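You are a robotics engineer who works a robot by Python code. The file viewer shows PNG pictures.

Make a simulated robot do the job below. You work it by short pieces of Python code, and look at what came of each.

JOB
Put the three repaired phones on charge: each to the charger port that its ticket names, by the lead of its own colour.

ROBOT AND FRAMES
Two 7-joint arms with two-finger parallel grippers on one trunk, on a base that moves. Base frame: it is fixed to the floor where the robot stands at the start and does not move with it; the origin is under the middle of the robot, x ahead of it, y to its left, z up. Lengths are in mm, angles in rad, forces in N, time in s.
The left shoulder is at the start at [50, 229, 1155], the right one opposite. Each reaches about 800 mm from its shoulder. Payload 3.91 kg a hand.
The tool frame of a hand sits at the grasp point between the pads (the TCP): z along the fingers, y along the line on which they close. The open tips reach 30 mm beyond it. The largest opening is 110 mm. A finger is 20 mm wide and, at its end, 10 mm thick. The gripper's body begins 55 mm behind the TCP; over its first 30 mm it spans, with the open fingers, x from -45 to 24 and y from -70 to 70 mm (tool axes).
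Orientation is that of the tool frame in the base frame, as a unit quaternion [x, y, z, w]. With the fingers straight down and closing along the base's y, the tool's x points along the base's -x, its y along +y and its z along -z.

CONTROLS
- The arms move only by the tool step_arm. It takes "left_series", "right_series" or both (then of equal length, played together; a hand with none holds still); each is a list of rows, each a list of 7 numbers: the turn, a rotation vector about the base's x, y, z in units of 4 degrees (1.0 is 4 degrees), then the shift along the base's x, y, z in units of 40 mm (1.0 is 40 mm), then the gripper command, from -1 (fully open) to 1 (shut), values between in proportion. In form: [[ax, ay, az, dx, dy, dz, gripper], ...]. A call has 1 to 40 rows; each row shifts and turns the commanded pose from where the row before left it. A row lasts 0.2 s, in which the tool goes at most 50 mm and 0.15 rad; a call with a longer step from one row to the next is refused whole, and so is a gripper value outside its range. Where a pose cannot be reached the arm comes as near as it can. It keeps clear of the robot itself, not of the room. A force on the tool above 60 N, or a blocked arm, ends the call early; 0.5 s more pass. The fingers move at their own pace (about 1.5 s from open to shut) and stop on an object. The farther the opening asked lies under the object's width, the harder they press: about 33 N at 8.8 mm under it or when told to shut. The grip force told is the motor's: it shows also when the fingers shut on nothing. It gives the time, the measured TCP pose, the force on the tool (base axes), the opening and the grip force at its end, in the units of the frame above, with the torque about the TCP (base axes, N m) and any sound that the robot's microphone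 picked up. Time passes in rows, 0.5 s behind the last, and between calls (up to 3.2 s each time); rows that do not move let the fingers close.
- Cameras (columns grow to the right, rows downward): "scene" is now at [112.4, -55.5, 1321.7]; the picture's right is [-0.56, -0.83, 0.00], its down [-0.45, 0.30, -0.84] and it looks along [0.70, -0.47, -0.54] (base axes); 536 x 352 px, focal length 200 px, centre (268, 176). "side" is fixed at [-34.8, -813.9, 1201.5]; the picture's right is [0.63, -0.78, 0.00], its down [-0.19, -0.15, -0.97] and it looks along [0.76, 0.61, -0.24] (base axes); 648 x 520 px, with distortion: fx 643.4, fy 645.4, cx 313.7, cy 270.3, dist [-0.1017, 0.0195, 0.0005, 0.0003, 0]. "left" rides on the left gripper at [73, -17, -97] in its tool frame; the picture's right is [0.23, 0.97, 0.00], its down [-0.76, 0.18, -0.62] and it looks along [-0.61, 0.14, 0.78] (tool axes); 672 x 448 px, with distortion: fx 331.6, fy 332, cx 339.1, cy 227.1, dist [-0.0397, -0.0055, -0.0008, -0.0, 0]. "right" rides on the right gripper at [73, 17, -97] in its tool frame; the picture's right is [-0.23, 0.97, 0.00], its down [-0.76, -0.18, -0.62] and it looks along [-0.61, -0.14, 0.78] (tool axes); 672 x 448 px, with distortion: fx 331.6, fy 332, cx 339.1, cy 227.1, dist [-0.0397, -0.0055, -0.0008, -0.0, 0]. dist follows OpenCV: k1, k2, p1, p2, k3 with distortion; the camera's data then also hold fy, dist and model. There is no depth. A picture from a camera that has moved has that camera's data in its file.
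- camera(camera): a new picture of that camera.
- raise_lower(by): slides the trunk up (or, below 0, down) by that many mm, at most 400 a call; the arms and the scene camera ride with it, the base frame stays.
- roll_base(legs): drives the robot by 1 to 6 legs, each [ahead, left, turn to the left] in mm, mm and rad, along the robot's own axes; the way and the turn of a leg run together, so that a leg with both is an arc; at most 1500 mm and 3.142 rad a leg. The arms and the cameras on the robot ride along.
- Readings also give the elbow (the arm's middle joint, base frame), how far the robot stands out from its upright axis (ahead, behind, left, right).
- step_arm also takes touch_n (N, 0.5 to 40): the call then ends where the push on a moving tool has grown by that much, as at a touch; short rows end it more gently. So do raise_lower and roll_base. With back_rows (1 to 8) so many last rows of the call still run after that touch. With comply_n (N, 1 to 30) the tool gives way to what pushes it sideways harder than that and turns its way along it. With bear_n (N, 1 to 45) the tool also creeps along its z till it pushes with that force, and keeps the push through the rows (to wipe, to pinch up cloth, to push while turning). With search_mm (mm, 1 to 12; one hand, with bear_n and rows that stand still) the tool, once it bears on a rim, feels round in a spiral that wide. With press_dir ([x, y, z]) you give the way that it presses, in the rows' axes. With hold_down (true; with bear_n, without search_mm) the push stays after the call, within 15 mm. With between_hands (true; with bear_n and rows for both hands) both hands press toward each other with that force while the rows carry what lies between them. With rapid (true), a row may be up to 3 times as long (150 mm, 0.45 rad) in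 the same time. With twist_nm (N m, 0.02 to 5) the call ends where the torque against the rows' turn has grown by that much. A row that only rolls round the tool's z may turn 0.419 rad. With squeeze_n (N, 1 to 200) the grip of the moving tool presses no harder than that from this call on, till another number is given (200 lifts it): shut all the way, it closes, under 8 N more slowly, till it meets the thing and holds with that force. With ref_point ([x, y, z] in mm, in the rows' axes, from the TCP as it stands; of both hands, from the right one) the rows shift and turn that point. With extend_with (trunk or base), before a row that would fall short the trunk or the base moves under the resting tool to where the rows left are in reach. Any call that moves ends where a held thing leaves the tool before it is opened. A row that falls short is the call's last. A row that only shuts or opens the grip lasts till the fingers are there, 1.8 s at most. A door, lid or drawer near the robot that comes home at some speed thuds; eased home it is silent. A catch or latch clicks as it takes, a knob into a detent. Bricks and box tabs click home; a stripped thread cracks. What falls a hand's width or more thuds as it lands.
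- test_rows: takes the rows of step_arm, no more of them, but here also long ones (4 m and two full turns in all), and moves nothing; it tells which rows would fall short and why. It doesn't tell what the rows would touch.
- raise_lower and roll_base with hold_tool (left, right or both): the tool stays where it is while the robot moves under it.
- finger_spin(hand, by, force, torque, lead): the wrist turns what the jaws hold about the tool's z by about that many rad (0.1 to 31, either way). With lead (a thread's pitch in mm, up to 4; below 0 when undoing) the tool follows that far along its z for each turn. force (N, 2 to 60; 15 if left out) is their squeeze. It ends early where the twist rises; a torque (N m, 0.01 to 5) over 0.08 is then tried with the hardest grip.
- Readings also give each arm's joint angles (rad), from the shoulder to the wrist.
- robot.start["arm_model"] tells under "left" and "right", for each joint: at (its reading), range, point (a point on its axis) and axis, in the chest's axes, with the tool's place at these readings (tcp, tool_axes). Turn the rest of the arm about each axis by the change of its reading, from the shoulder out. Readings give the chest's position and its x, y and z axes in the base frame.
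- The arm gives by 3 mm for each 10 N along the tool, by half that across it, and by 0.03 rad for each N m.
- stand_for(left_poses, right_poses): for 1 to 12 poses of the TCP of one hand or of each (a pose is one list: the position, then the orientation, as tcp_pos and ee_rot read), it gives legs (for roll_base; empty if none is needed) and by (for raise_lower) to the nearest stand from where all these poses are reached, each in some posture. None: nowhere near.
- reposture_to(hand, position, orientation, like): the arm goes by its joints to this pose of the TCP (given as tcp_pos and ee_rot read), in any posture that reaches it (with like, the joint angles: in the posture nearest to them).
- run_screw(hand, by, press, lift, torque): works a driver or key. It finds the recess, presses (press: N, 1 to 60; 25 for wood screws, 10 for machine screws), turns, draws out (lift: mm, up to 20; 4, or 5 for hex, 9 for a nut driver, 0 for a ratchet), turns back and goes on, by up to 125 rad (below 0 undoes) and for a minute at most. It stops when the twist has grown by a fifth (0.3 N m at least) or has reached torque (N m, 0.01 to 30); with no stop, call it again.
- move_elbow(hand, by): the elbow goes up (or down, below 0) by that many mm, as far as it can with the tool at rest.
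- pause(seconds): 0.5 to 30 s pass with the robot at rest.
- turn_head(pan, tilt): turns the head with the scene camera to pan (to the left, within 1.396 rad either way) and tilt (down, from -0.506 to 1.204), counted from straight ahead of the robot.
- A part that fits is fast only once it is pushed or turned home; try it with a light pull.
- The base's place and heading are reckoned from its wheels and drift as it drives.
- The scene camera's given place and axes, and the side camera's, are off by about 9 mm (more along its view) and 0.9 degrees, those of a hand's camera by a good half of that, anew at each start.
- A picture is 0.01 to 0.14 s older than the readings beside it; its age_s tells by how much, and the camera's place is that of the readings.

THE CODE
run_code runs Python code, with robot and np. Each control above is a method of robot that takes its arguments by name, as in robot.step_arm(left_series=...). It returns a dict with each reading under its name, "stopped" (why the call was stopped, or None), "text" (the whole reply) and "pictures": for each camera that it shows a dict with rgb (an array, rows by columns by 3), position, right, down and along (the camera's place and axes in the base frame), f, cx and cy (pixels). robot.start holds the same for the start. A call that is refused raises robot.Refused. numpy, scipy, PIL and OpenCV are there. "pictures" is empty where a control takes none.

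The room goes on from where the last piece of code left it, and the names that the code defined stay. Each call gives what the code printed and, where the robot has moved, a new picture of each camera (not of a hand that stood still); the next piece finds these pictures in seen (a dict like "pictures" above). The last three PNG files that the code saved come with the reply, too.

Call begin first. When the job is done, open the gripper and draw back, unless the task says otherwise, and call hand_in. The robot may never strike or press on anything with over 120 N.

Request:
begin()

```text
The code runs in /workdir/runs/start0.
time_s: 0.0
left_tcp_pos: [409.6, -74.4, 1166.6]
left_ee_rot: [0.0, 1.0, 0.0, 0.0]
left_contact_force: [-0.6, 0.2, -0.5]
left_wrist_torque: [0.01, 0.0, -0.01]
left_opening: 109.8
left_grasp_force: 0.1
left_joint angles: [2.037, -0.003, -1.511, 1.288, -1.133, 1.747, -1.796]
left_elbow: [325.8, 207.9, 1296.6]
right_tcp_pos: [276.0, -312.5, 1157.1]
right_ee_rot: [0.001, 1.0, 0.0, 0.0]
right_contact_force: [1.1, 0.2, 0.3]
right_wrist_torque: [-0.01, 0.04, 0.01]
right_opening: 110.1
right_grasp_force: 0.0
right_joint angles: [0.023, 1.941, 0.562, 2.217, -0.915, 1.766, -2.323]
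right_elbow: [64.1, -516.6, 1278.1]
trunk travel left (down, up): [-375.0, 128.0]
robot x, y, heading: [-4.0, -2.2, 0.003]
stands out: [455.0, 295.0, 295.0, 586.0]
chest position: [-1.0, 0.1, 1154.7]
chest axes: [[1.0, 0.0, 0.0], [0.0, 1.0, 0.0], [0.0, 0.0, 1.0]]
head pan, tilt: [-0.588, 0.572]
at 0 s; pictures: scene, right, left, side
```

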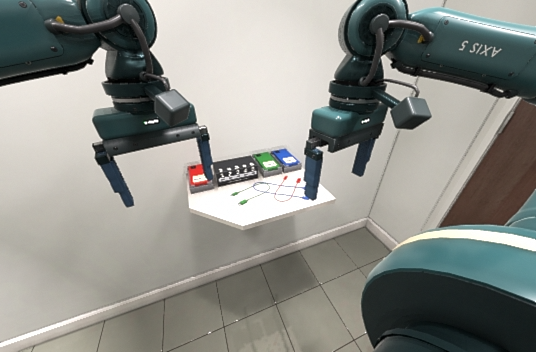

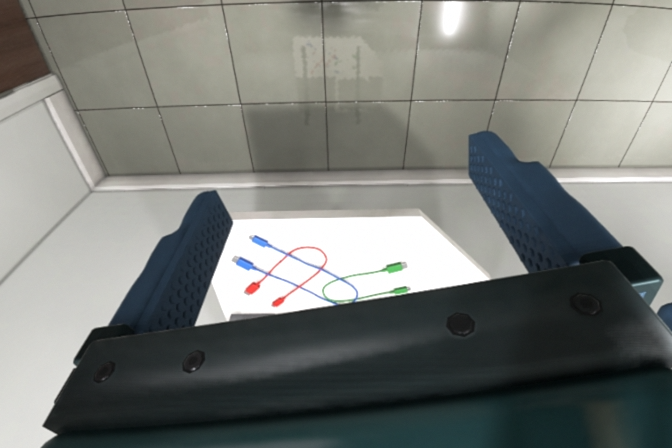

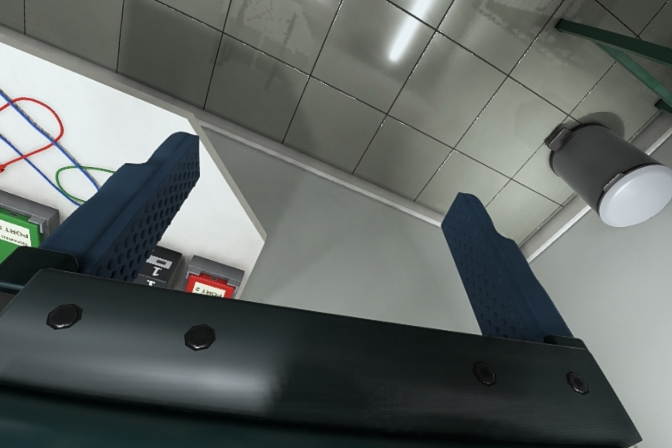

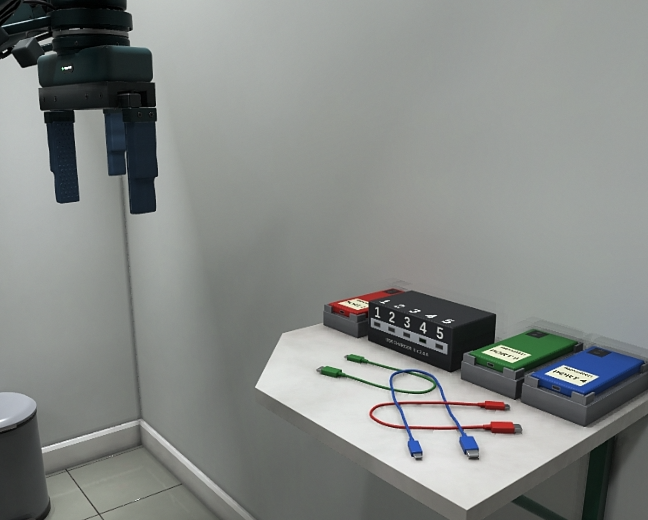

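```python
from PIL import Image
import cv2
print(robot.start.keys())
for k,p in robot.start['pictures'].items():
    print(k,{a:(b if a!='rgb' else b.shape) for a,b in p.items()})
print(robot.start['arm_model'])
p=robot.start['pictures']['side']['rgb']
Image.fromarray(p[260:520,240:648]).resize((1632,1040),Image.LANCZOS).save('a.png')
p=robot.start['pictures']['scene']['rgb']
Image.fromarray(p[130:240,170:350]).resize((1440,880),Image.LANCZOS).save('b.png')
```

```text
dict_keys(['stopped', 'text', 'time_s', 'left_tcp_pos', 'left_ee_rot', 'left_contact_force', 'left_wrist_torque', 'left_opening', 'left_grasp_force', 'left_joint angles', 'left_elbow', 'right_tcp_pos', 'right_ee_rot', 'right_contact_force', 'right_wrist_torque', 'right_opening', 'right_grasp_force', 'right_joint angles', 'right_elbow', 'trunk travel left (down, up)', 'robot x, y, heading', 'stands out', 'chest position', 'chest axes', 'head pan, tilt', 'pictures', 'arm_model'])
scene {'position': array([ 112.4,  -55.5, 1321.7]), 'right': array([-0.5555, -0.8315,  0.    ]), 'down': array([-0.4505,  0.301 , -0.8405]), 'along': array([ 0.6989, -0.4669, -0.5418]), 'f': 200.4, 'cx': 268.0, 'cy': 176.0, 'age_s': 0.047, 'rgb': (352, 536, 3)}
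right {'position': array([ 202.4, -295.4, 1255. ]), 'right': array([2.293e-01, 9.733e-01, 1.000e-04]), 'down': array([ 0.7606, -0.1792,  0.624 ]), 'along': array([ 0.6074, -0.1429, -0.7815]), 'f': 331.6, 'cx': 339.1, 'cy': 227.1, 'fy': 332.0, 'dist': array([-0.0397, -0.0055, -0.0008, -0.    ,  0.    ]), 'model': 'radial', 'age_s': 0.028, 'rgb': (448, 672, 3)}
left {'position': array([ 337.3,  -90.7, 1263.7]), 'right': array([-2.269e-01,  9.740e-01,  8.000e-04]), 'down': array([0.7616, 0.1769, 0.6233]), 'along': array([ 0.607 ,  0.142 , -0.7819]), 'f': 331.6, 'cx': 339.1, 'cy': 227.1, 'fy': 332.0, 'dist': array([-0.0397, -0.0055, -0.0008, -0.    ,  0.    ]), 'model': 'radial', 'age_s': 0.036, 'rgb': (448, 672, 3)}
side {'position': array([ -34.8, -813.9, 1201.5]), 'right': array([ 0.6273, -0.7788,  0.    ]), 'down': array([-0.1866, -0.1503, -0.9709]), 'along': array([ 0.7561,  0.609 , -0.2396]), 'f': 643.4, 'cx': 313.7, 'cy': 270.3, 'fy': 645.4, 'dist': array([-0.1017,  0.0195,  0.0005,  0.0003,  0.    ]), 'model': 'radial', 'age_s': 0.086, 'rgb': (520, 648, 3)}
{'left': {'at': [2.0368, -0.00297, -1.51093, 1.28823, -1.13359, 1.7469, -1.79664], 'range': [[-1.15192, 2.96706], [-0.40143, 2.56563], [-2.56563, 2.56563], [0.03491, 2.51327], [-2.86234, 2.86234], [-2.00713, 2.00713], [-3.00197, 3.00197]], 'point': [[50.0, 164.6, 0.0], [50.0, 229.0, 0.0], [133.1, 228.7, 41.8], [326.4, 208.1, 140.3], [364.9, 121.5, 165.5], [409.9, -74.2, 201.2], [409.9, -74.2, 146.2]], 'axis': [[0.0, -1.0, 0.0], [-0.4493, 0.0, 0.8934], [-0.8934, 0.003, -0.4493], [0.4483, -0.0598, -0.8919], [-0.2207, 0.9595, -0.1753], [0.9746, 0.2242, 0.0], [-0.0001, 0.0001, 1.0]], 'slides': [False, False, False, False, False, False, False], 'tcp': [409.9, -74.3, 11.2], 'tool_axes': [[-1.0, -0.0003, -0.0001], [-0.0003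, 1.0, -0.0001], [0.0001, -0.0001, -1.0]]}, 'right': {'at': [0.02269, 1.94011, 0.56235, 2.21622, -0.9142, 1.76715, -2.32373], 'range': [[-1.15192, 2.96706], [-0.40143, 2.56563], [-2.56563, 2.56563], [0.03491, 2.51327], [-2.86234, 2.86234], [-2.00713, 2.00713], [-3.00197, 3.00197]], 'point': [[50.0, -164.6, 0.0], [50.0, -229.0, 0.0], [49.2, -315.7, 33.6], [64.1, -514.3, 122.2], [138.5, -458.2, 152.9], [275.5, -312.4, 192.8], [275.5, -312.4, 137.8]], 'axis': [[0.0, -1.0, 0.0], [-0.9997, 0.0, -0.0227], [-0.0082, -0.9326, 0.3608], [-0.5509, 0.3054, 0.7767], [0.6716, 0.7147, 0.1954], [-0.7287, 0.6848, -0.0002], [0.0004, 0.0001, -1.0]], 'slides': [False, False, False, False, False, False, False], 'tcp': [275.6, -312.4, 2.8], 'tool_axes': [[-1.0, 0.0014, -0.0004], [0.0014, 1.0, 0.0001], [0.0004, 0.0001, -1.0]]}}
at 0 s; pictures: a.png, b.png
```

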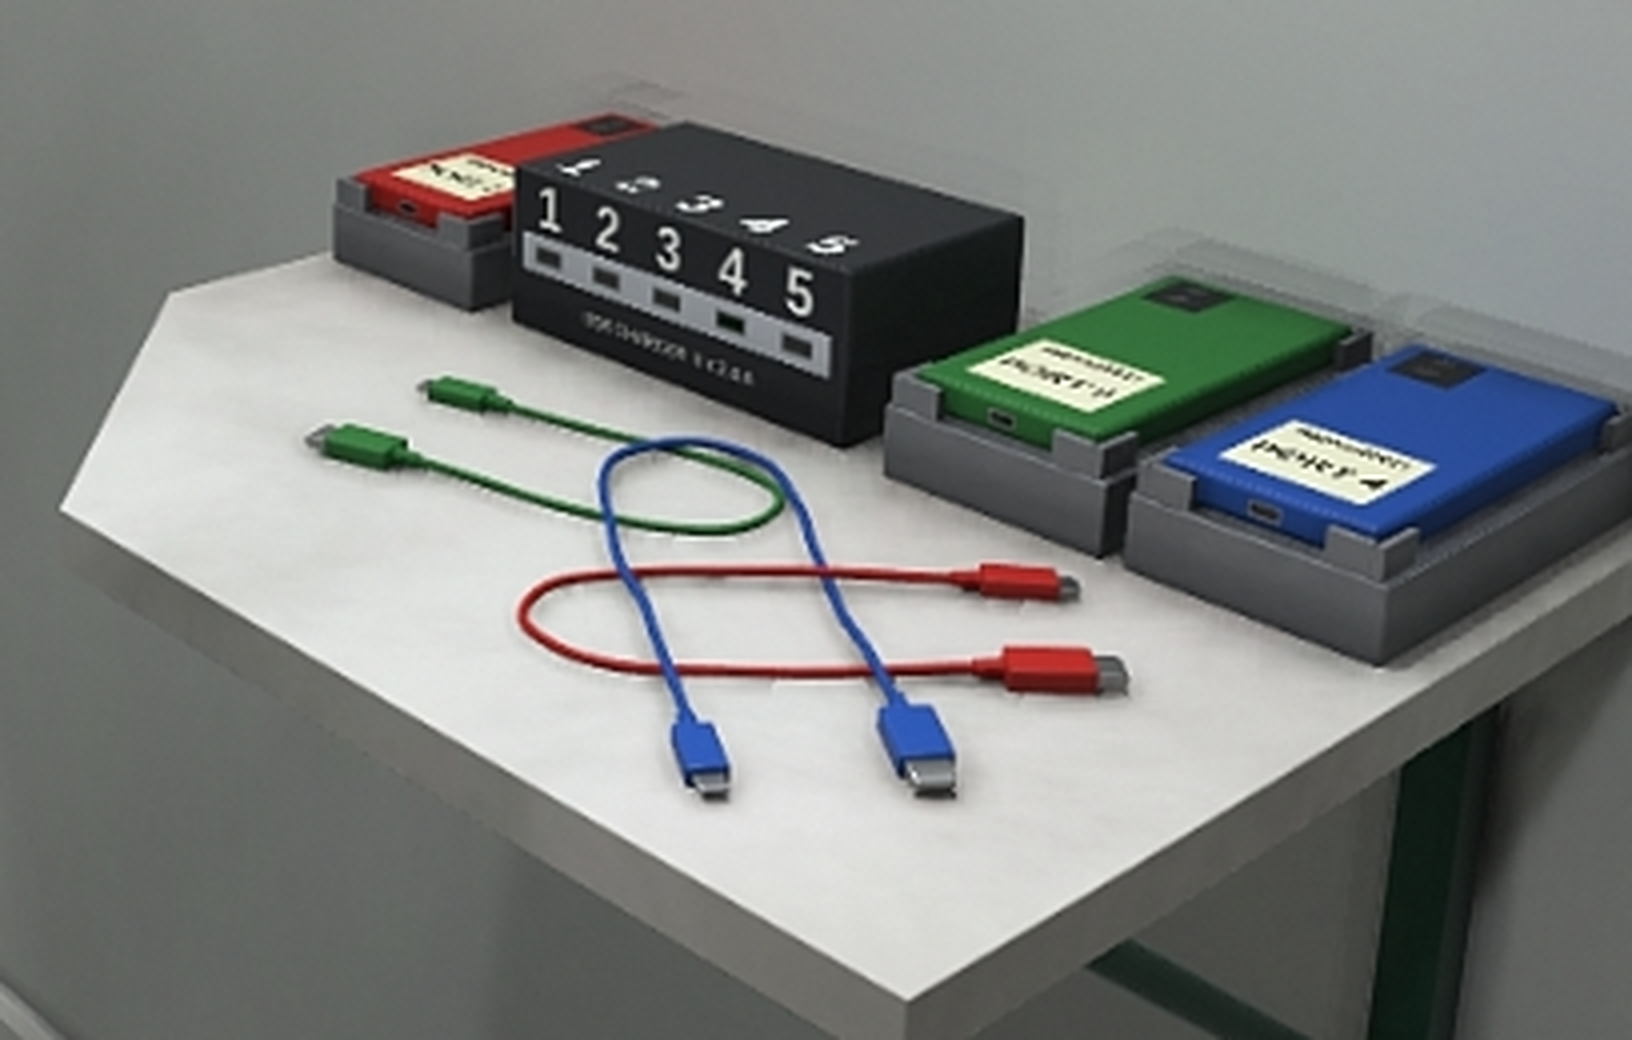

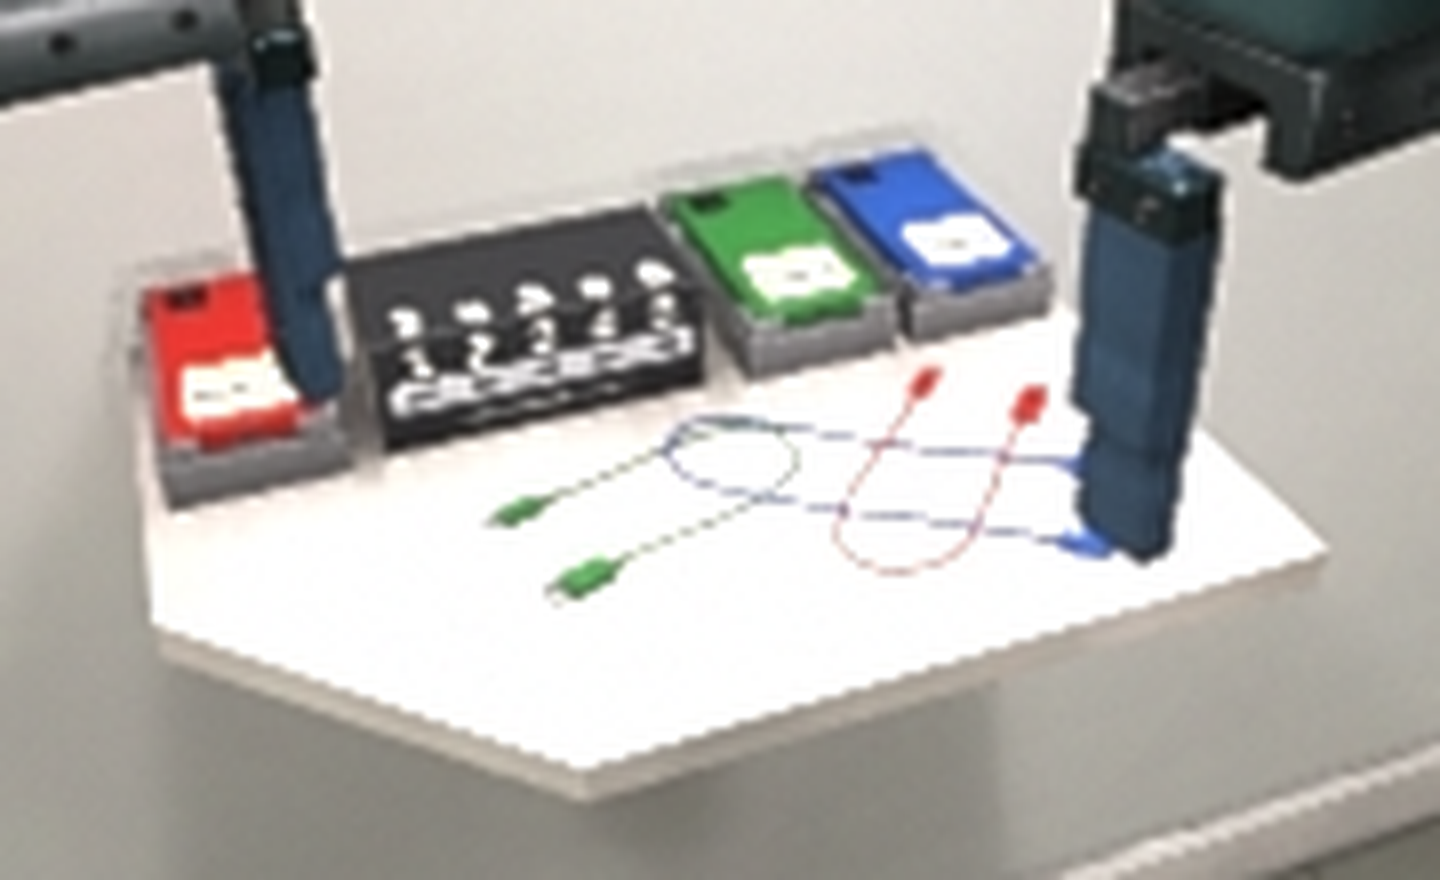

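```python
from scipy.spatial.transform import Rotation as Rot
np.set_printoptions(precision=2,suppress=True,linewidth=160)
def Kd(p):
    K=np.array([[p['f'],0,p['cx']],[0,p.get('fy',p['f']),p['cy']],[0,0,1.]])
    return K,np.array(p.get('dist',np.zeros(5)),float)
def Rc(p):
    M=np.stack([p['right'],p['down'],p['along']],1).astype(float)
    u,s,vt=np.linalg.svd(M); return u@vt
def ray(p,uv):
    K,d=Kd(p)
    n=cv2.undistortPointsIter(np.array([[uv]],float),K,d,None,None,(3,50,1e-9))[0,0]
    v=Rc(p)@np.array([n[0],n[1],1.]); return np.array(p['position'],float),v/np.linalg.norm(v)
def proj(p,X):
    K,d=Kd(p); X=np.atleast_2d(X).astype(float)
    Xc=(X-p['position'])@Rc(p)
    return cv2.projectPoints(Xc,np.zeros(3),np.zeros(3),K,d)[0][:,0]
def tri(*obs):
    A=np.zeros((3,3));b=np.zeros(3);rs=[]
    for p,uv in obs:
        o,v=ray(p,uv);M=np.eye(3)-np.outer(v,v);A+=M;b+=M@o;rs.append((o,M))
    X=np.linalg.solve(A,b)
    return X,np.array([np.linalg.norm(M@(X-o)) for o,M in rs])
def onz(p,uv,z):
    o,v=ray(p,uv);return o+v*(z-o[2])/v[2]
def crop(p,box,s,name):
    im=p['rgb'] if isinstance(p,dict) else p
    x0,y0,x1,y1=box
    Image.fromarray(im[y0:y1,x0:x1]).resize(((x1-x0)*s,(y1-y0)*s),Image.BICUBIC).save(name)
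S=robot.start['pictures']
sd=lambda x,y:(240+x/4-.5,260+y/4-.5)
sc=lambda x,y:(170+x/8-.5,130+y/8-.5)
print('greenA',tri((S['side'],sd(365,445)),(S['scene'],sc(587,578)),(S['right'],(394,268))))
print('greenC',tri((S['side'],sd(462,393)),(S['scene'],sc(520,510)),(S['right'],(401,291))))
print('redA',tri((S['side'],sd(1050,668)),(S['scene'],sc(1027,403)),(S['right'],(252,288))))
print('redC',tri((S['side'],sd(1018,580)),(S['scene'],sc(925,382)),(S['right'],(278,302))))
print('blueA',tri((S['side'],sd(915,735)),(S['right'],(244,263))))
print('blueC',tri((S['side'],sd(700,745)),(S['right'],(260,241))))
print('corner',tri((S['side'],sd(905,1000)),(S['scene'],sc(1328,548))))
print('corner',tri((S['side'],sd(62,510)),(S['scene'],sc(585,770)),(S['right'],(420,216))))
print('corner',tri((S['side'],sd(170,293)),(S['scene'],sc(152,625))))
print('ch br',tri((S['side'],sd(845,447)),(S['scene'],sc(706,385))))
print('ch bl',tri((S['side'],sd(513,320)),(S['scene'],sc(385,452))))
print('ch tr',tri((S['side'],sd(852,272)),(S['scene'],sc(700,288))))
print('blue br',tri((S['side'],sd(1380,665)),(S['scene'],sc(1050,310))))
print('red bl',tri((S['side'],sd(333,263)),(S['scene'],sc(170,510))))
```

```text
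greenA (array([ 640.86, -297.35,  841.04]), array([4.78, 2.36, 2.75]))
greenC (array([ 705.95, -293.44,  840.24]), array([4.35, 2.09, 2.3 ]))
redA (array([ 631.16, -560.31,  843.76]), array([2.42, 3.79, 4.75]))
redC (array([ 680.56, -528.04,  843.18]), array([3.09, 2.78, 3.34]))
blueA (array([ 560.57, -549.33,  849.37]), array([2.87, 2.87]))
blueC (array([ 521.07, -504.19,  848.15]), array([3.28, 3.28]))
corner (array([ 463.02, -596.95,  840.78]), array([0.03, 0.03]))
corner (array([ 540.59, -242.96,  835.52]), array([5.62, 2.06, 3.68]))
corner (array([ 733.93, -122.04,  833.6 ]), array([4.94, 4.94]))
ch br (array([ 753.91, -429.38,  838.94]), array([2.96, 2.96]))
ch bl (array([ 793.71, -258.49,  837.54]), array([2.68, 2.68]))
ch tr (array([ 753.61, -427.57,  903.13]), array([4.59, 4.59]))
blue br (array([ 703.3 , -635.88,  840.78]), array([0.15, 0.15]))
red bl (array([ 809.86, -152.07,  835.1 ]), array([2.83, 2.83]))
at 0 s; pictures: none, as the robot has not moved
```

```python
for uv in [(367,228),(220,281),(10,358),(395,255)]:
    X=onz(S['scene'],uv,0); print(uv,X, X@np.array([.974,-.227,0]), X@np.array([.227,.974,0]))
for uv in [(95,191),(672,183),(50,100)]:
    X=onz(S['right'],uv,0); print(uv,X, X@np.array([.974,-.227,0]), X@np.array([.227,.974,0]))
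r=robot.turn_head(pan=-0.5,tilt=1.1)
print(r['text'])
```

```text
(367, 228) [  647.35 -1446.2      0.  ] 958.8064865271302 -1261.6527390164233
(220, 281) [ 914.3  -203.57    0.  ] 936.7346479390766 9.26575022423192
(10, 358) [1130.1  832.6    0. ] 911.7147030951719 1067.4833733120995
(395, 255) [  368.6  -1380.31     0.  ] 672.348934550525 -1260.7506954631476
(95, 191) [  718.49 -1560.7      0.  ] 1054.091678311683 -1357.0204486894265
(672, 183) [1278.43 1024.5     0.  ] 1012.6298231276498 1288.0689273818261
(50, 100) [  317.16 -1462.96     0.  ] 641.0088051319551 -1352.9235486923435
time_s: 1.4
left_tcp_pos: [409.6, -74.4, 1166.6]
left_ee_rot: [0.0, 1.0, 0.0, 0.0]
left_contact_force: [-0.1, -0.4, -0.1]
left_wrist_torque: [0.02, -0.03, 0.04]
left_opening: 109.8
left_grasp_force: 0.0
left_joint angles: [2.037, -0.003, -1.511, 1.288, -1.133, 1.747, -1.796]
left_elbow: [325.8, 207.9, 1296.6]
right_tcp_pos: [276.0, -312.5, 1157.1]
right_ee_rot: [0.001, 1.0, 0.0, 0.0]
right_contact_force: [0.1, -0.5, 0.1]
right_wrist_torque: [0.01, 0.0, -0.03]
right_opening: 110.1
right_grasp_force: 0.1
right_joint angles: [0.023, 1.941, 0.562, 2.217, -0.915, 1.766, -2.323]
right_elbow: [64.1, -516.6, 1278.1]
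trunk travel left (down, up): [-375.0, 128.0]
robot x, y, heading: [-4.0, -2.2, 0.003]
stands out: [455.0, 295.0, 295.0, 586.0]
chest position: [-1.0, 0.1, 1154.7]
chest axes: [[1.0, 0.0, 0.0], [0.0, 1.0, 0.0], [0.0, 0.0, 1.0]]
head pan, tilt: [-0.499, 1.098]
at 1 s; pictures: scene, side
```

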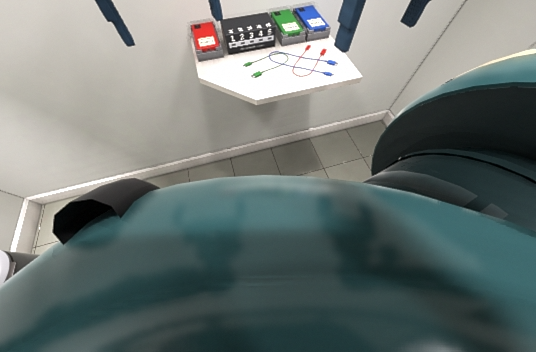

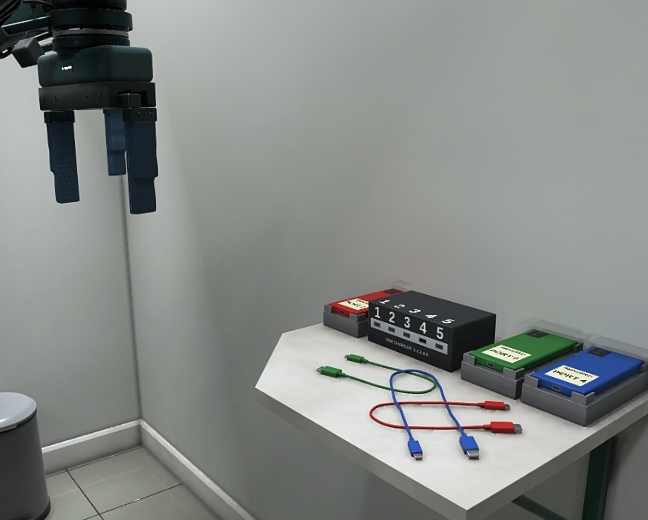

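```python
r=robot.roll_base(legs=[[0,0,-0.233],[190,-170,0]])
print(r['text'])
r=robot.turn_head(pan=0,tilt=0.75)
```

```text
time_s: 4.4
left_tcp_pos: [527.0, -369.0, 1166.2]
left_ee_rot: [0.112, 0.994, 0.0, 0.0]
left_contact_force: [0.2, 0.5, 0.3]
left_wrist_torque: [0.0, 0.02, 0.04]
left_opening: 109.8
left_grasp_force: 0.2
left_joint angles: [2.037, -0.003, -1.511, 1.288, -1.133, 1.747, -1.796]
left_elbow: [506.9, -77.0, 1296.0]
right_tcp_pos: [342.7, -573.7, 1157.2]
right_ee_rot: [0.113, 0.994, 0.001, 0.0]
right_contact_force: [-0.4, 0.5, 0.5]
right_wrist_torque: [-0.03, 0.04, -0.01]
right_opening: 110.1
right_grasp_force: 0.1
right_joint angles: [0.023, 1.941, 0.562, 2.217, -0.915, 1.768, -2.323]
right_elbow: [91.0, -723.7, 1276.9]
trunk travel left (down, up): [-375.0, 128.0]
robot x, y, heading: [144.6, -206.0, -0.228]
stands out: [455.0, 295.0, 295.0, 586.0]
chest position: [144.5, -206.0, 1155.6]
chest axes: [[0.9747, -0.2235, 0.0003], [0.2235, 0.9747, -0.0004], [-0.0002, 0.0005, 1.0]]
head pan, tilt: [-0.499, 1.098]
at 6 s; pictures: scene, right, left, side
```

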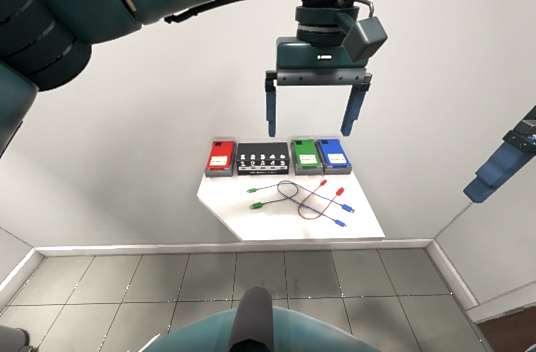

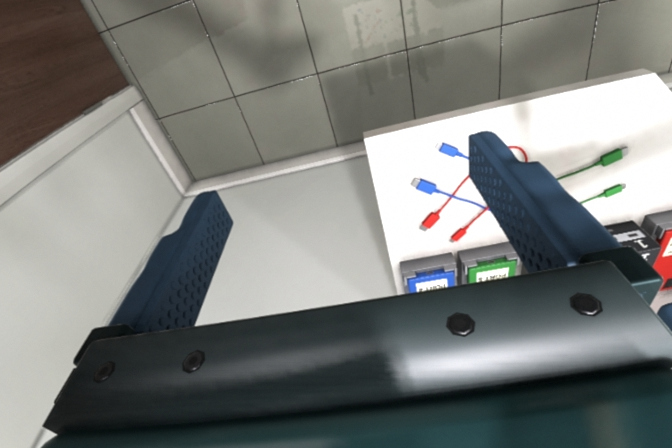

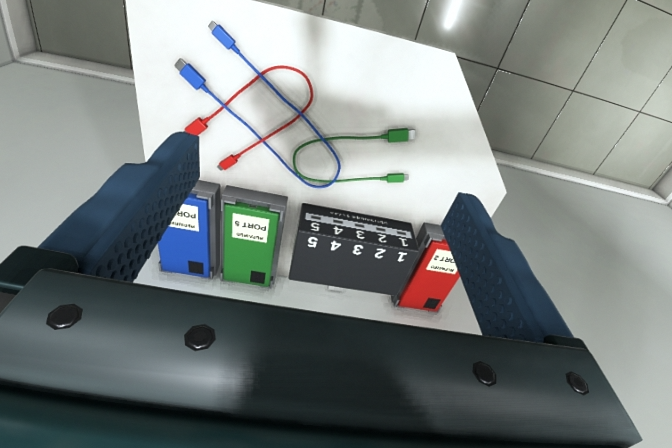

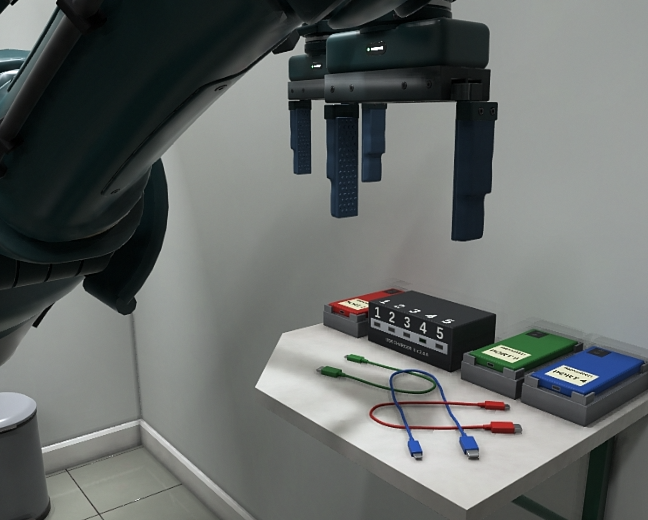

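```python
H0=-0.228
RW=Rot.from_euler('z',H0).as_matrix()
def W(u,v=None,z=None):
    a=np.array(u if v is None else [u,v,z],float); return a@RW.T
def toW(X): return np.array(X,float)@RW
RD=np.diag([-1.,1,-1])
def ori(yaw=0,pitch=0,roll=0):
    # degrees; yaw of tool -x from table-forward; pitch>0: fingers lean forward
    return RW@Rot.from_euler('ZYX',[yaw,-pitch,roll],degrees=True).as_matrix()@RD
def ypr(R):
    e=Rot.from_matrix(RW.T@R@RD).as_euler('ZYX',degrees=True); return np.array([e[0],-e[1],e[2]])
last=r
G={'left':-1.,'right':-1.}
def gcmd(op): return 1-2*op/110.
def pose(h,r=None):
    r=r or last
    return np.array(r[h+'_tcp_pos'],float),Rot.from_quat(r[h+'_ee_rot']).as_matrix()
def rows_to(p0,R0,p1,R1,g,step=25,astep=0.1,n=None):
    d=p1-p0; rv=Rot.from_matrix(R1@R0.T).as_rotvec()
    if n is None: n=max(1,int(np.ceil(max(np.linalg.norm(d)/step,np.linalg.norm(rv)/astep))))
    return [list(np.degrees(rv)/4/n)+list(d/40/n)+[g]]*n
def st(h,r=None):
    r=r or last; p,R=pose(h,r)
    print(h,'W',toW(p),'ypr',ypr(R),'F',toW(r[h+'_contact_force']),'T',toW(r[h+'_wrist_torque']),'op',r[h+'_opening'],'gf',r[h+'_grasp_force'],'q',np.array(r[h+'_joint angles']),'stop',r['stopped'])
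    extra=[l for l in r['text'].split('\n') if not any(l.startswith(k) for k in ['time_s','left_','right_','trunk travel','robot x','stands out','chest','head pan'])]
    if extra: print('  ',extra)
def run(h,rows,**kw):
    global last
    for i in range(0,len(rows),40):
        last=robot.step_arm(**{h+'_series':[list(map(float,x)) for x in rows[i:i+40]]},**kw)
        if last['stopped']: break
    G[h]=rows[-1][6]
    return last
def move(h,pw=None,R=None,op=None,step=25,astep=0.1,settle=1,show=True,**kw):
    p0,R0=pose(h); g=G[h] if op is None else gcmd(op)
    p1=p0 if pw is None else W(pw); R1=R0 if R is None else R
    rows=rows_to(p0,R0,p1,R1,g,step,astep)+[[0]*6+[g]]*settle
    r=run(h,rows,**kw)
    if show: st(h)
    return r
def rel(h,dw,op=None,step=25,settle=1,show=True,**kw):
    g=G[h] if op is None else gcmd(op)
    rows=rows_to(np.zeros(3),np.eye(3),W(dw),np.eye(3),g,step)+[[0]*6+[g]]*settle
    r=run(h,rows,**kw)
    if show: st(h)
    return r
def test(h,wps):
    p0,R0=pose(h);rows=[]
    for pw,R in wps:
        rows+=rows_to(p0,R0,W(pw),R,G[h],step=60,astep=0.25);p0,R0=W(pw),R
    print(robot.test_rows(**{h+'_series':[list(map(float,x)) for x in rows]})['text'])
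V=[]
def snap(h):
    global last
    r=robot.camera(camera=h); p=r['pictures'][h]
    if h in('left','right'): p['tcp'],p['R']=pose(h)
    p['name']=h; V.append(p); return p
def up(p,name,box=None,s=2):
    im=p['rgb']
    if box: im=im[box[1]:box[3],box[0]:box[2]]
    Image.fromarray(im[::-1,::-1]).resize((im.shape[1]*s,im.shape[0]*s),Image.BICUBIC).save(name)
print(last['left_ee_rot'],last['left_tcp_pos'])
st('left');st('right')
p=snap('left')
r=move('left',[690,-230,1020],ori(0,0))
p=snap('left'); crop(p,(0,0,672,330),2,'a.png')
```

```text
[0.112, 0.994, 0.0, 0.0] [528.3, -370.5, 1166.4]
left W [ 598.37 -241.5  1166.4 ] ypr [ 0.21 -0.    0.  ] F [0.71 0.47 0.1 ] T [ 0.01 -0.05 -0.02] op 109.8 gf 0.0 q [ 2.04 -0.   -1.51  1.29 -1.13  1.75 -1.8 ] stop None
right W [ 464.22 -480.92 1158.2 ] ypr [ 0.09 -0.01  0.11] F [0.8  0.08 0.  ] T [0.01 0.02 0.02] op 110.1 gf 0.0 q [ 0.02  1.94  0.56  2.22 -0.92  1.77 -2.32] stop None
left W [ 689.4  -230.34 1019.7 ] ypr [ 0.21 -0.    0.  ] F [-0.33  0.54  0.2 ] T [ 0.01 -0.01 -0.03] op 109.8 gf 0.1 q [ 1.76 -0.04 -1.68  1.1  -1.35  1.55 -2.02] stop None
   ["left joints allow a turn about the tool's z of: [0.873, -5.411]"]
at 8 s; pictures: scene, left, side, a.png
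```

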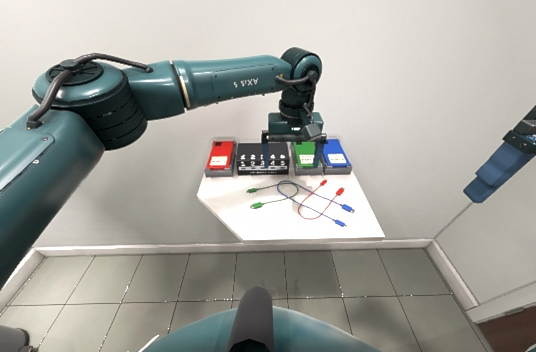

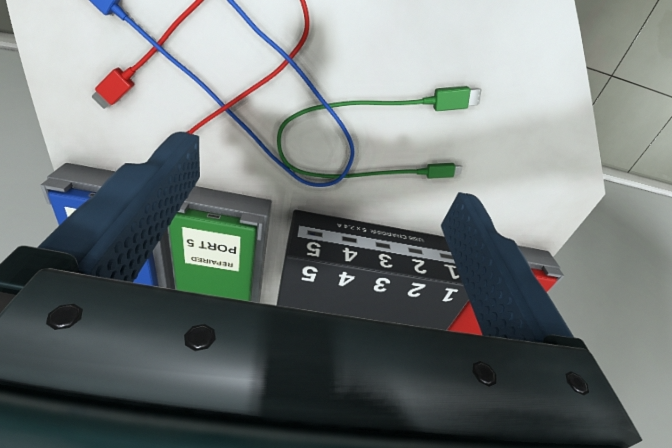

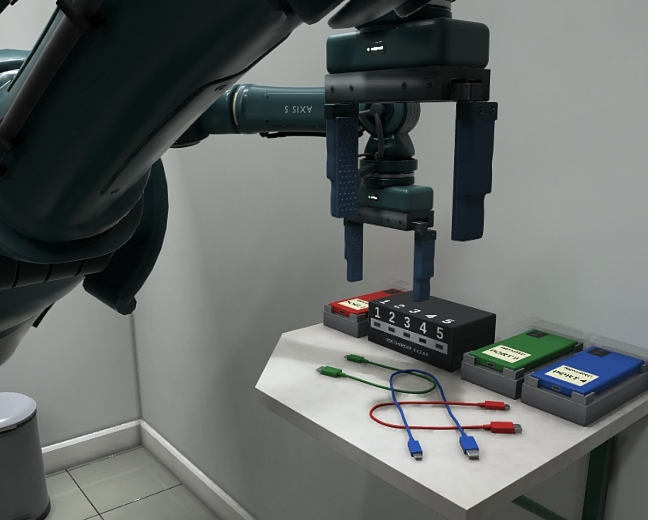

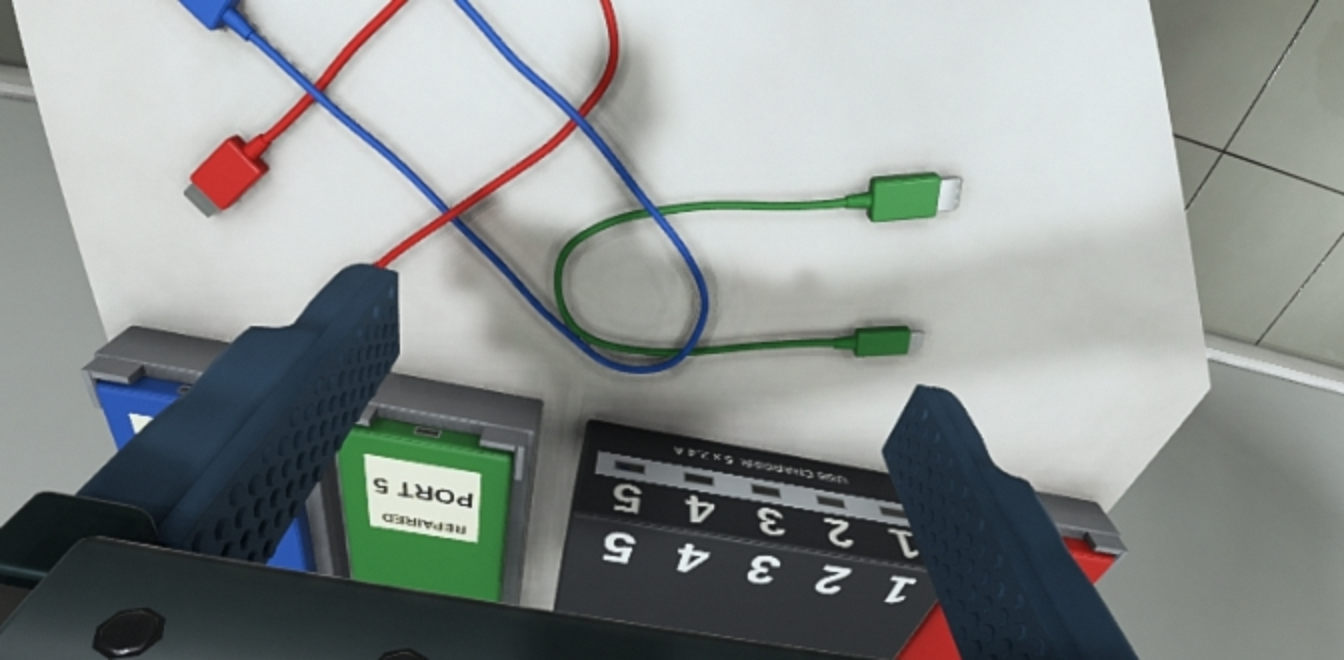

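```python
r=move('left',[720,-70,1000],ori(0,0))
p=snap('left'); up(p,'a.png',(0,0,672,330))
r=move('left',[720,-340,1000],ori(0,0))
p=snap('left'); up(p,'b.png',(0,0,672,330))
r=move('left',[620,-300,1000],ori(0,0))
p=snap('left'); up(p,'c.png',(0,0,672,330))
```

```text
left W [ 718.29  -70.78 1000.4 ] ypr [-0.49  0.01 -0.11] F [-0.19  0.37  0.5 ] T [ 0.02 -0.03 -0.03] op 109.8 gf 0.2 q [ 1.75  0.39 -1.73  1.35 -1.39  1.51 -2.21] stop None
   ["left joints allow a turn about the tool's z of: [0.698, -5.411]"]
left W [ 719.04 -299.22 1000.1 ] ypr [ 0.09 -0.    0.  ] F [-0.12  0.07 -0.5 ] T [ 0.03  0.01 -0.02] op 109.8 gf 0.0 q [ 1.63 -0.41 -1.51  0.46 -1.58  1.63 -2.26] stop None
   ['left hand out of reach, approached as far as the arm can: row 10 (row 10: joint 2 at its end (1 is at the shoulder); short by 17.0 mm and 0.0 rad)', "left joints allow a turn about the tool's z of: [0.698, -5.236]"]
left W [ 619.34 -300.9   999.8 ] ypr [0.32 0.34 0.04] F [ 0.77 -0.23  0.2 ] T [-0.05  0.03  0.01] op 109.8 gf 0.2 q [ 1.64 -0.17 -1.55  1.19 -1.51  1.6  -1.77] stop None
   ["left joints allow a turn about the tool's z of: [1.222, -4.712]"]
at 13 s; pictures: scene, left, side, a.png, b.png, c.png
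```

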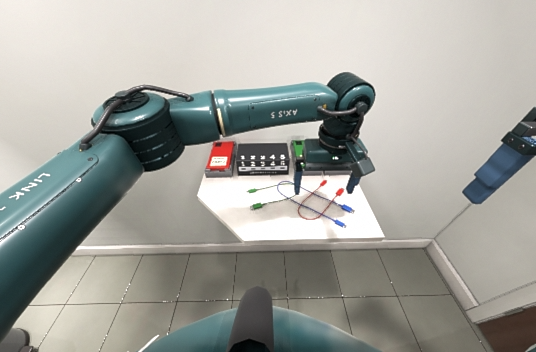

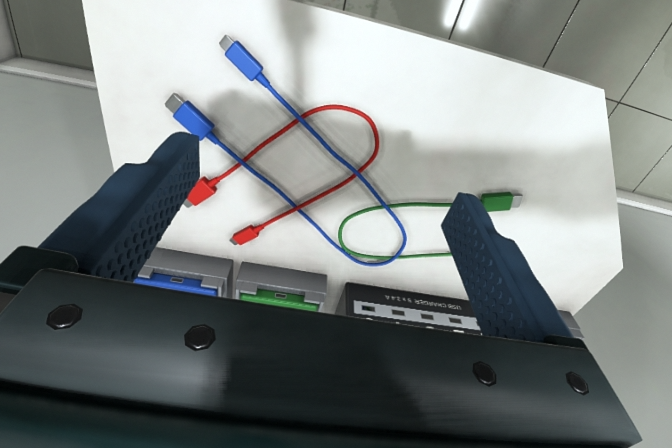

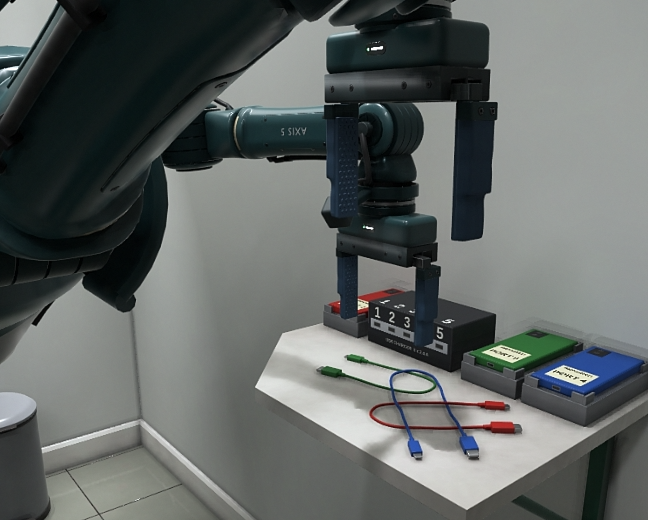

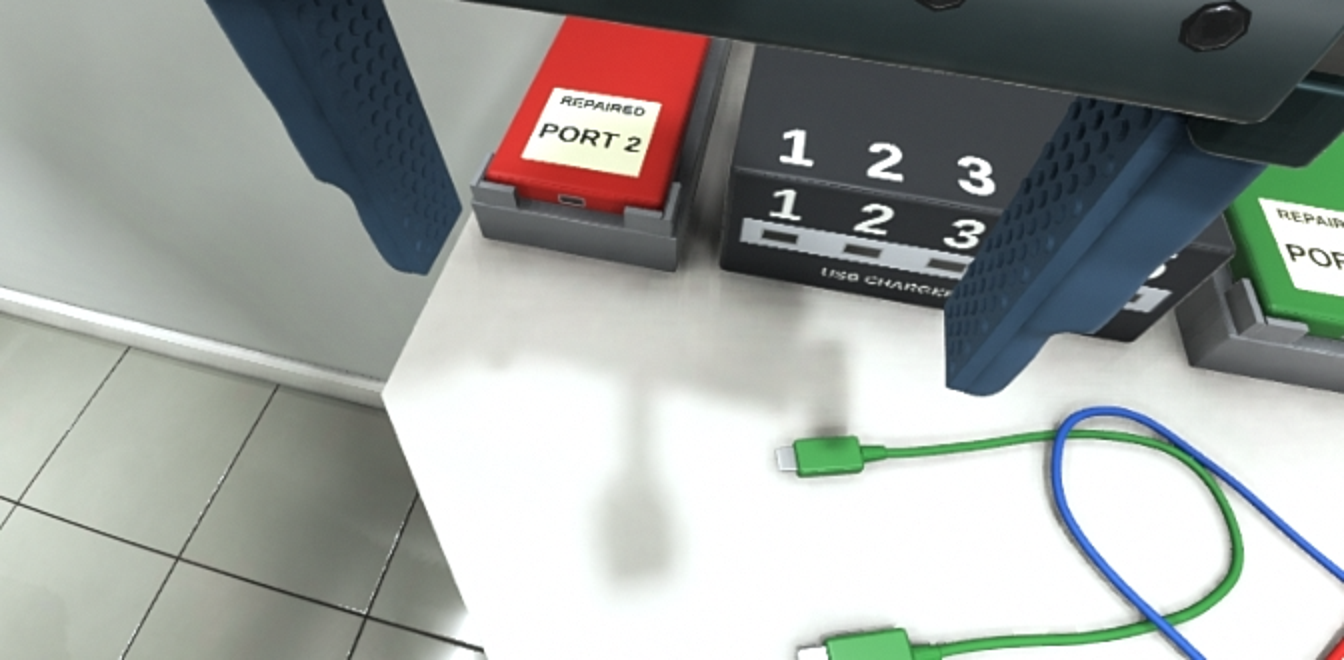

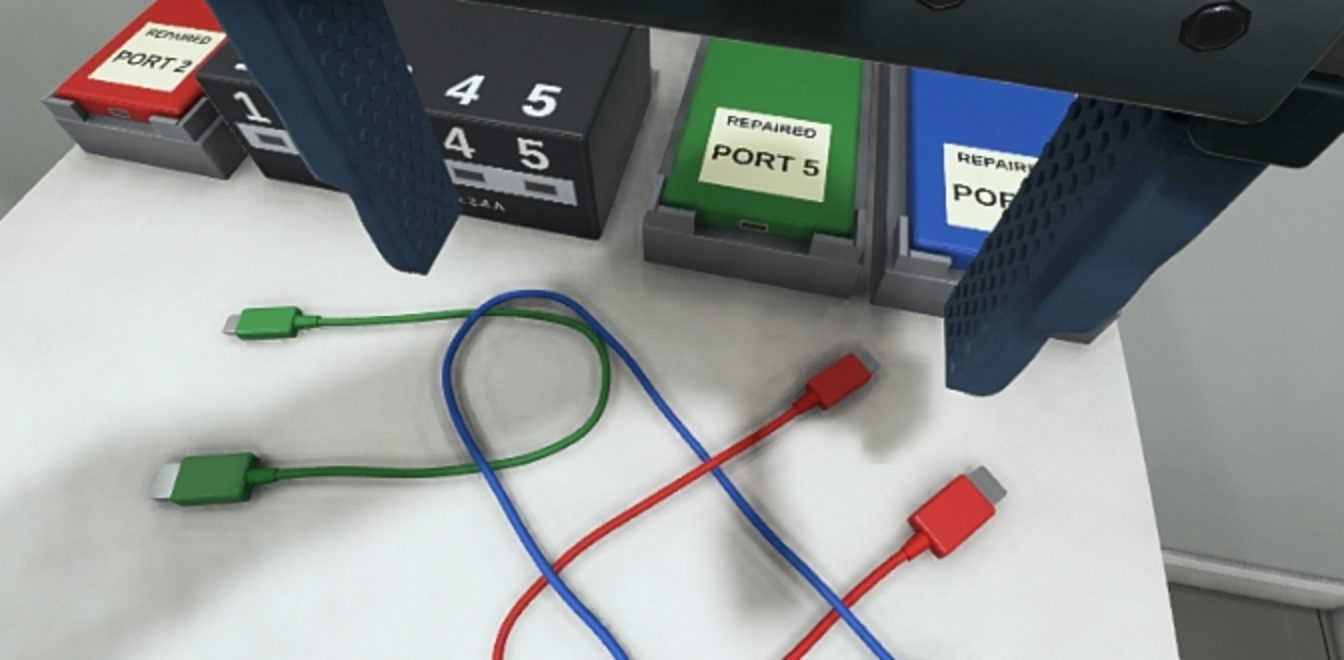

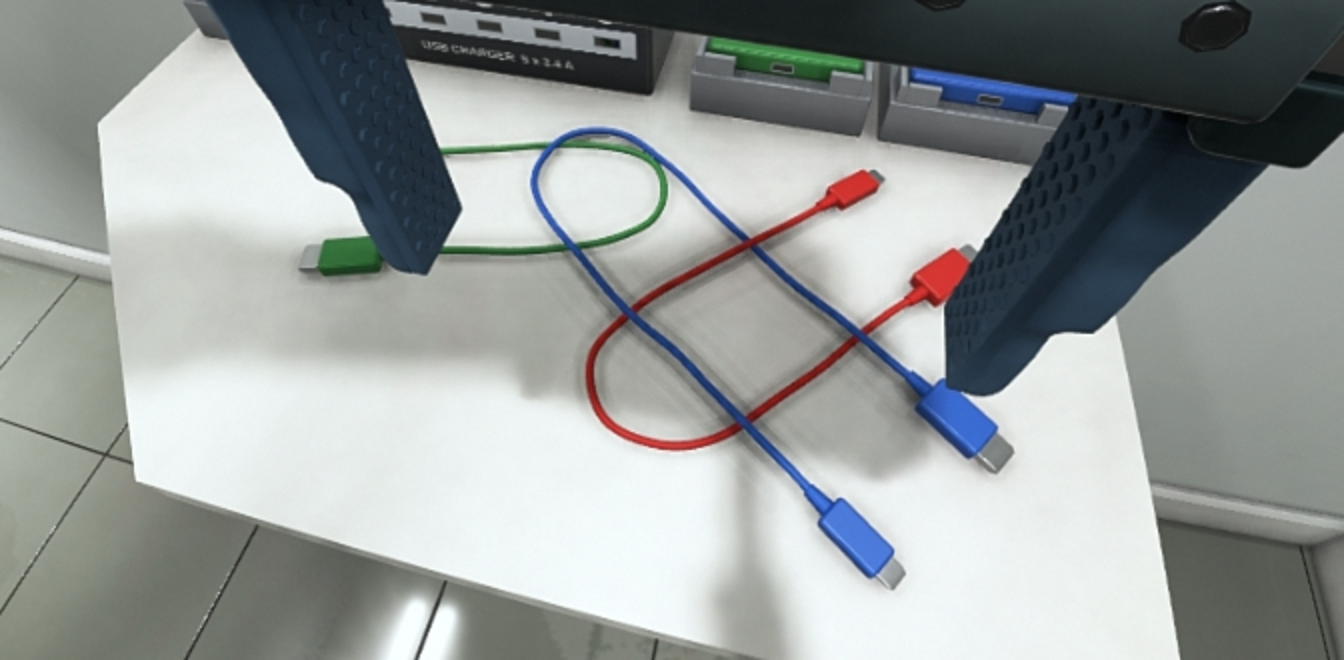

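```python
r=move('left',[680,-170,1000],ori(0,20))
p=snap('left')
r=move('left',[760,-160,915],ori(0,38))
p=snap('left'); up(p,'a.png',(0,0,672,330)); up(p,'b.png',(190,150,480,310),5)
```

```text
left W [ 681.38 -168.76 1000.4 ] ypr [-0.12 19.58  0.06] F [ 0.11 -0.49  0.1 ] T [ 0.02 -0.01 -0.02] op 109.8 gf 0.1 q [ 1.7   0.26 -1.65  1.64 -1.79  1.45 -1.74] stop None
   ["left joints allow a turn about the tool's z of: [1.222, -5.061]"]
left W [ 759.9  -159.88  914.7 ] ypr [-0.14 37.9   0.29] F [0.54 0.33 0.4 ] T [-0.01  0.03  0.  ] op 109.8 gf 0.0 q [ 1.55  0.22 -1.84  1.51 -2.26  1.18 -1.62] stop None
   ["left joints allow a turn about the tool's z of: [1.745, -5.061]"]
at 17 s; pictures: scene, left, side, a.png, b.png
```

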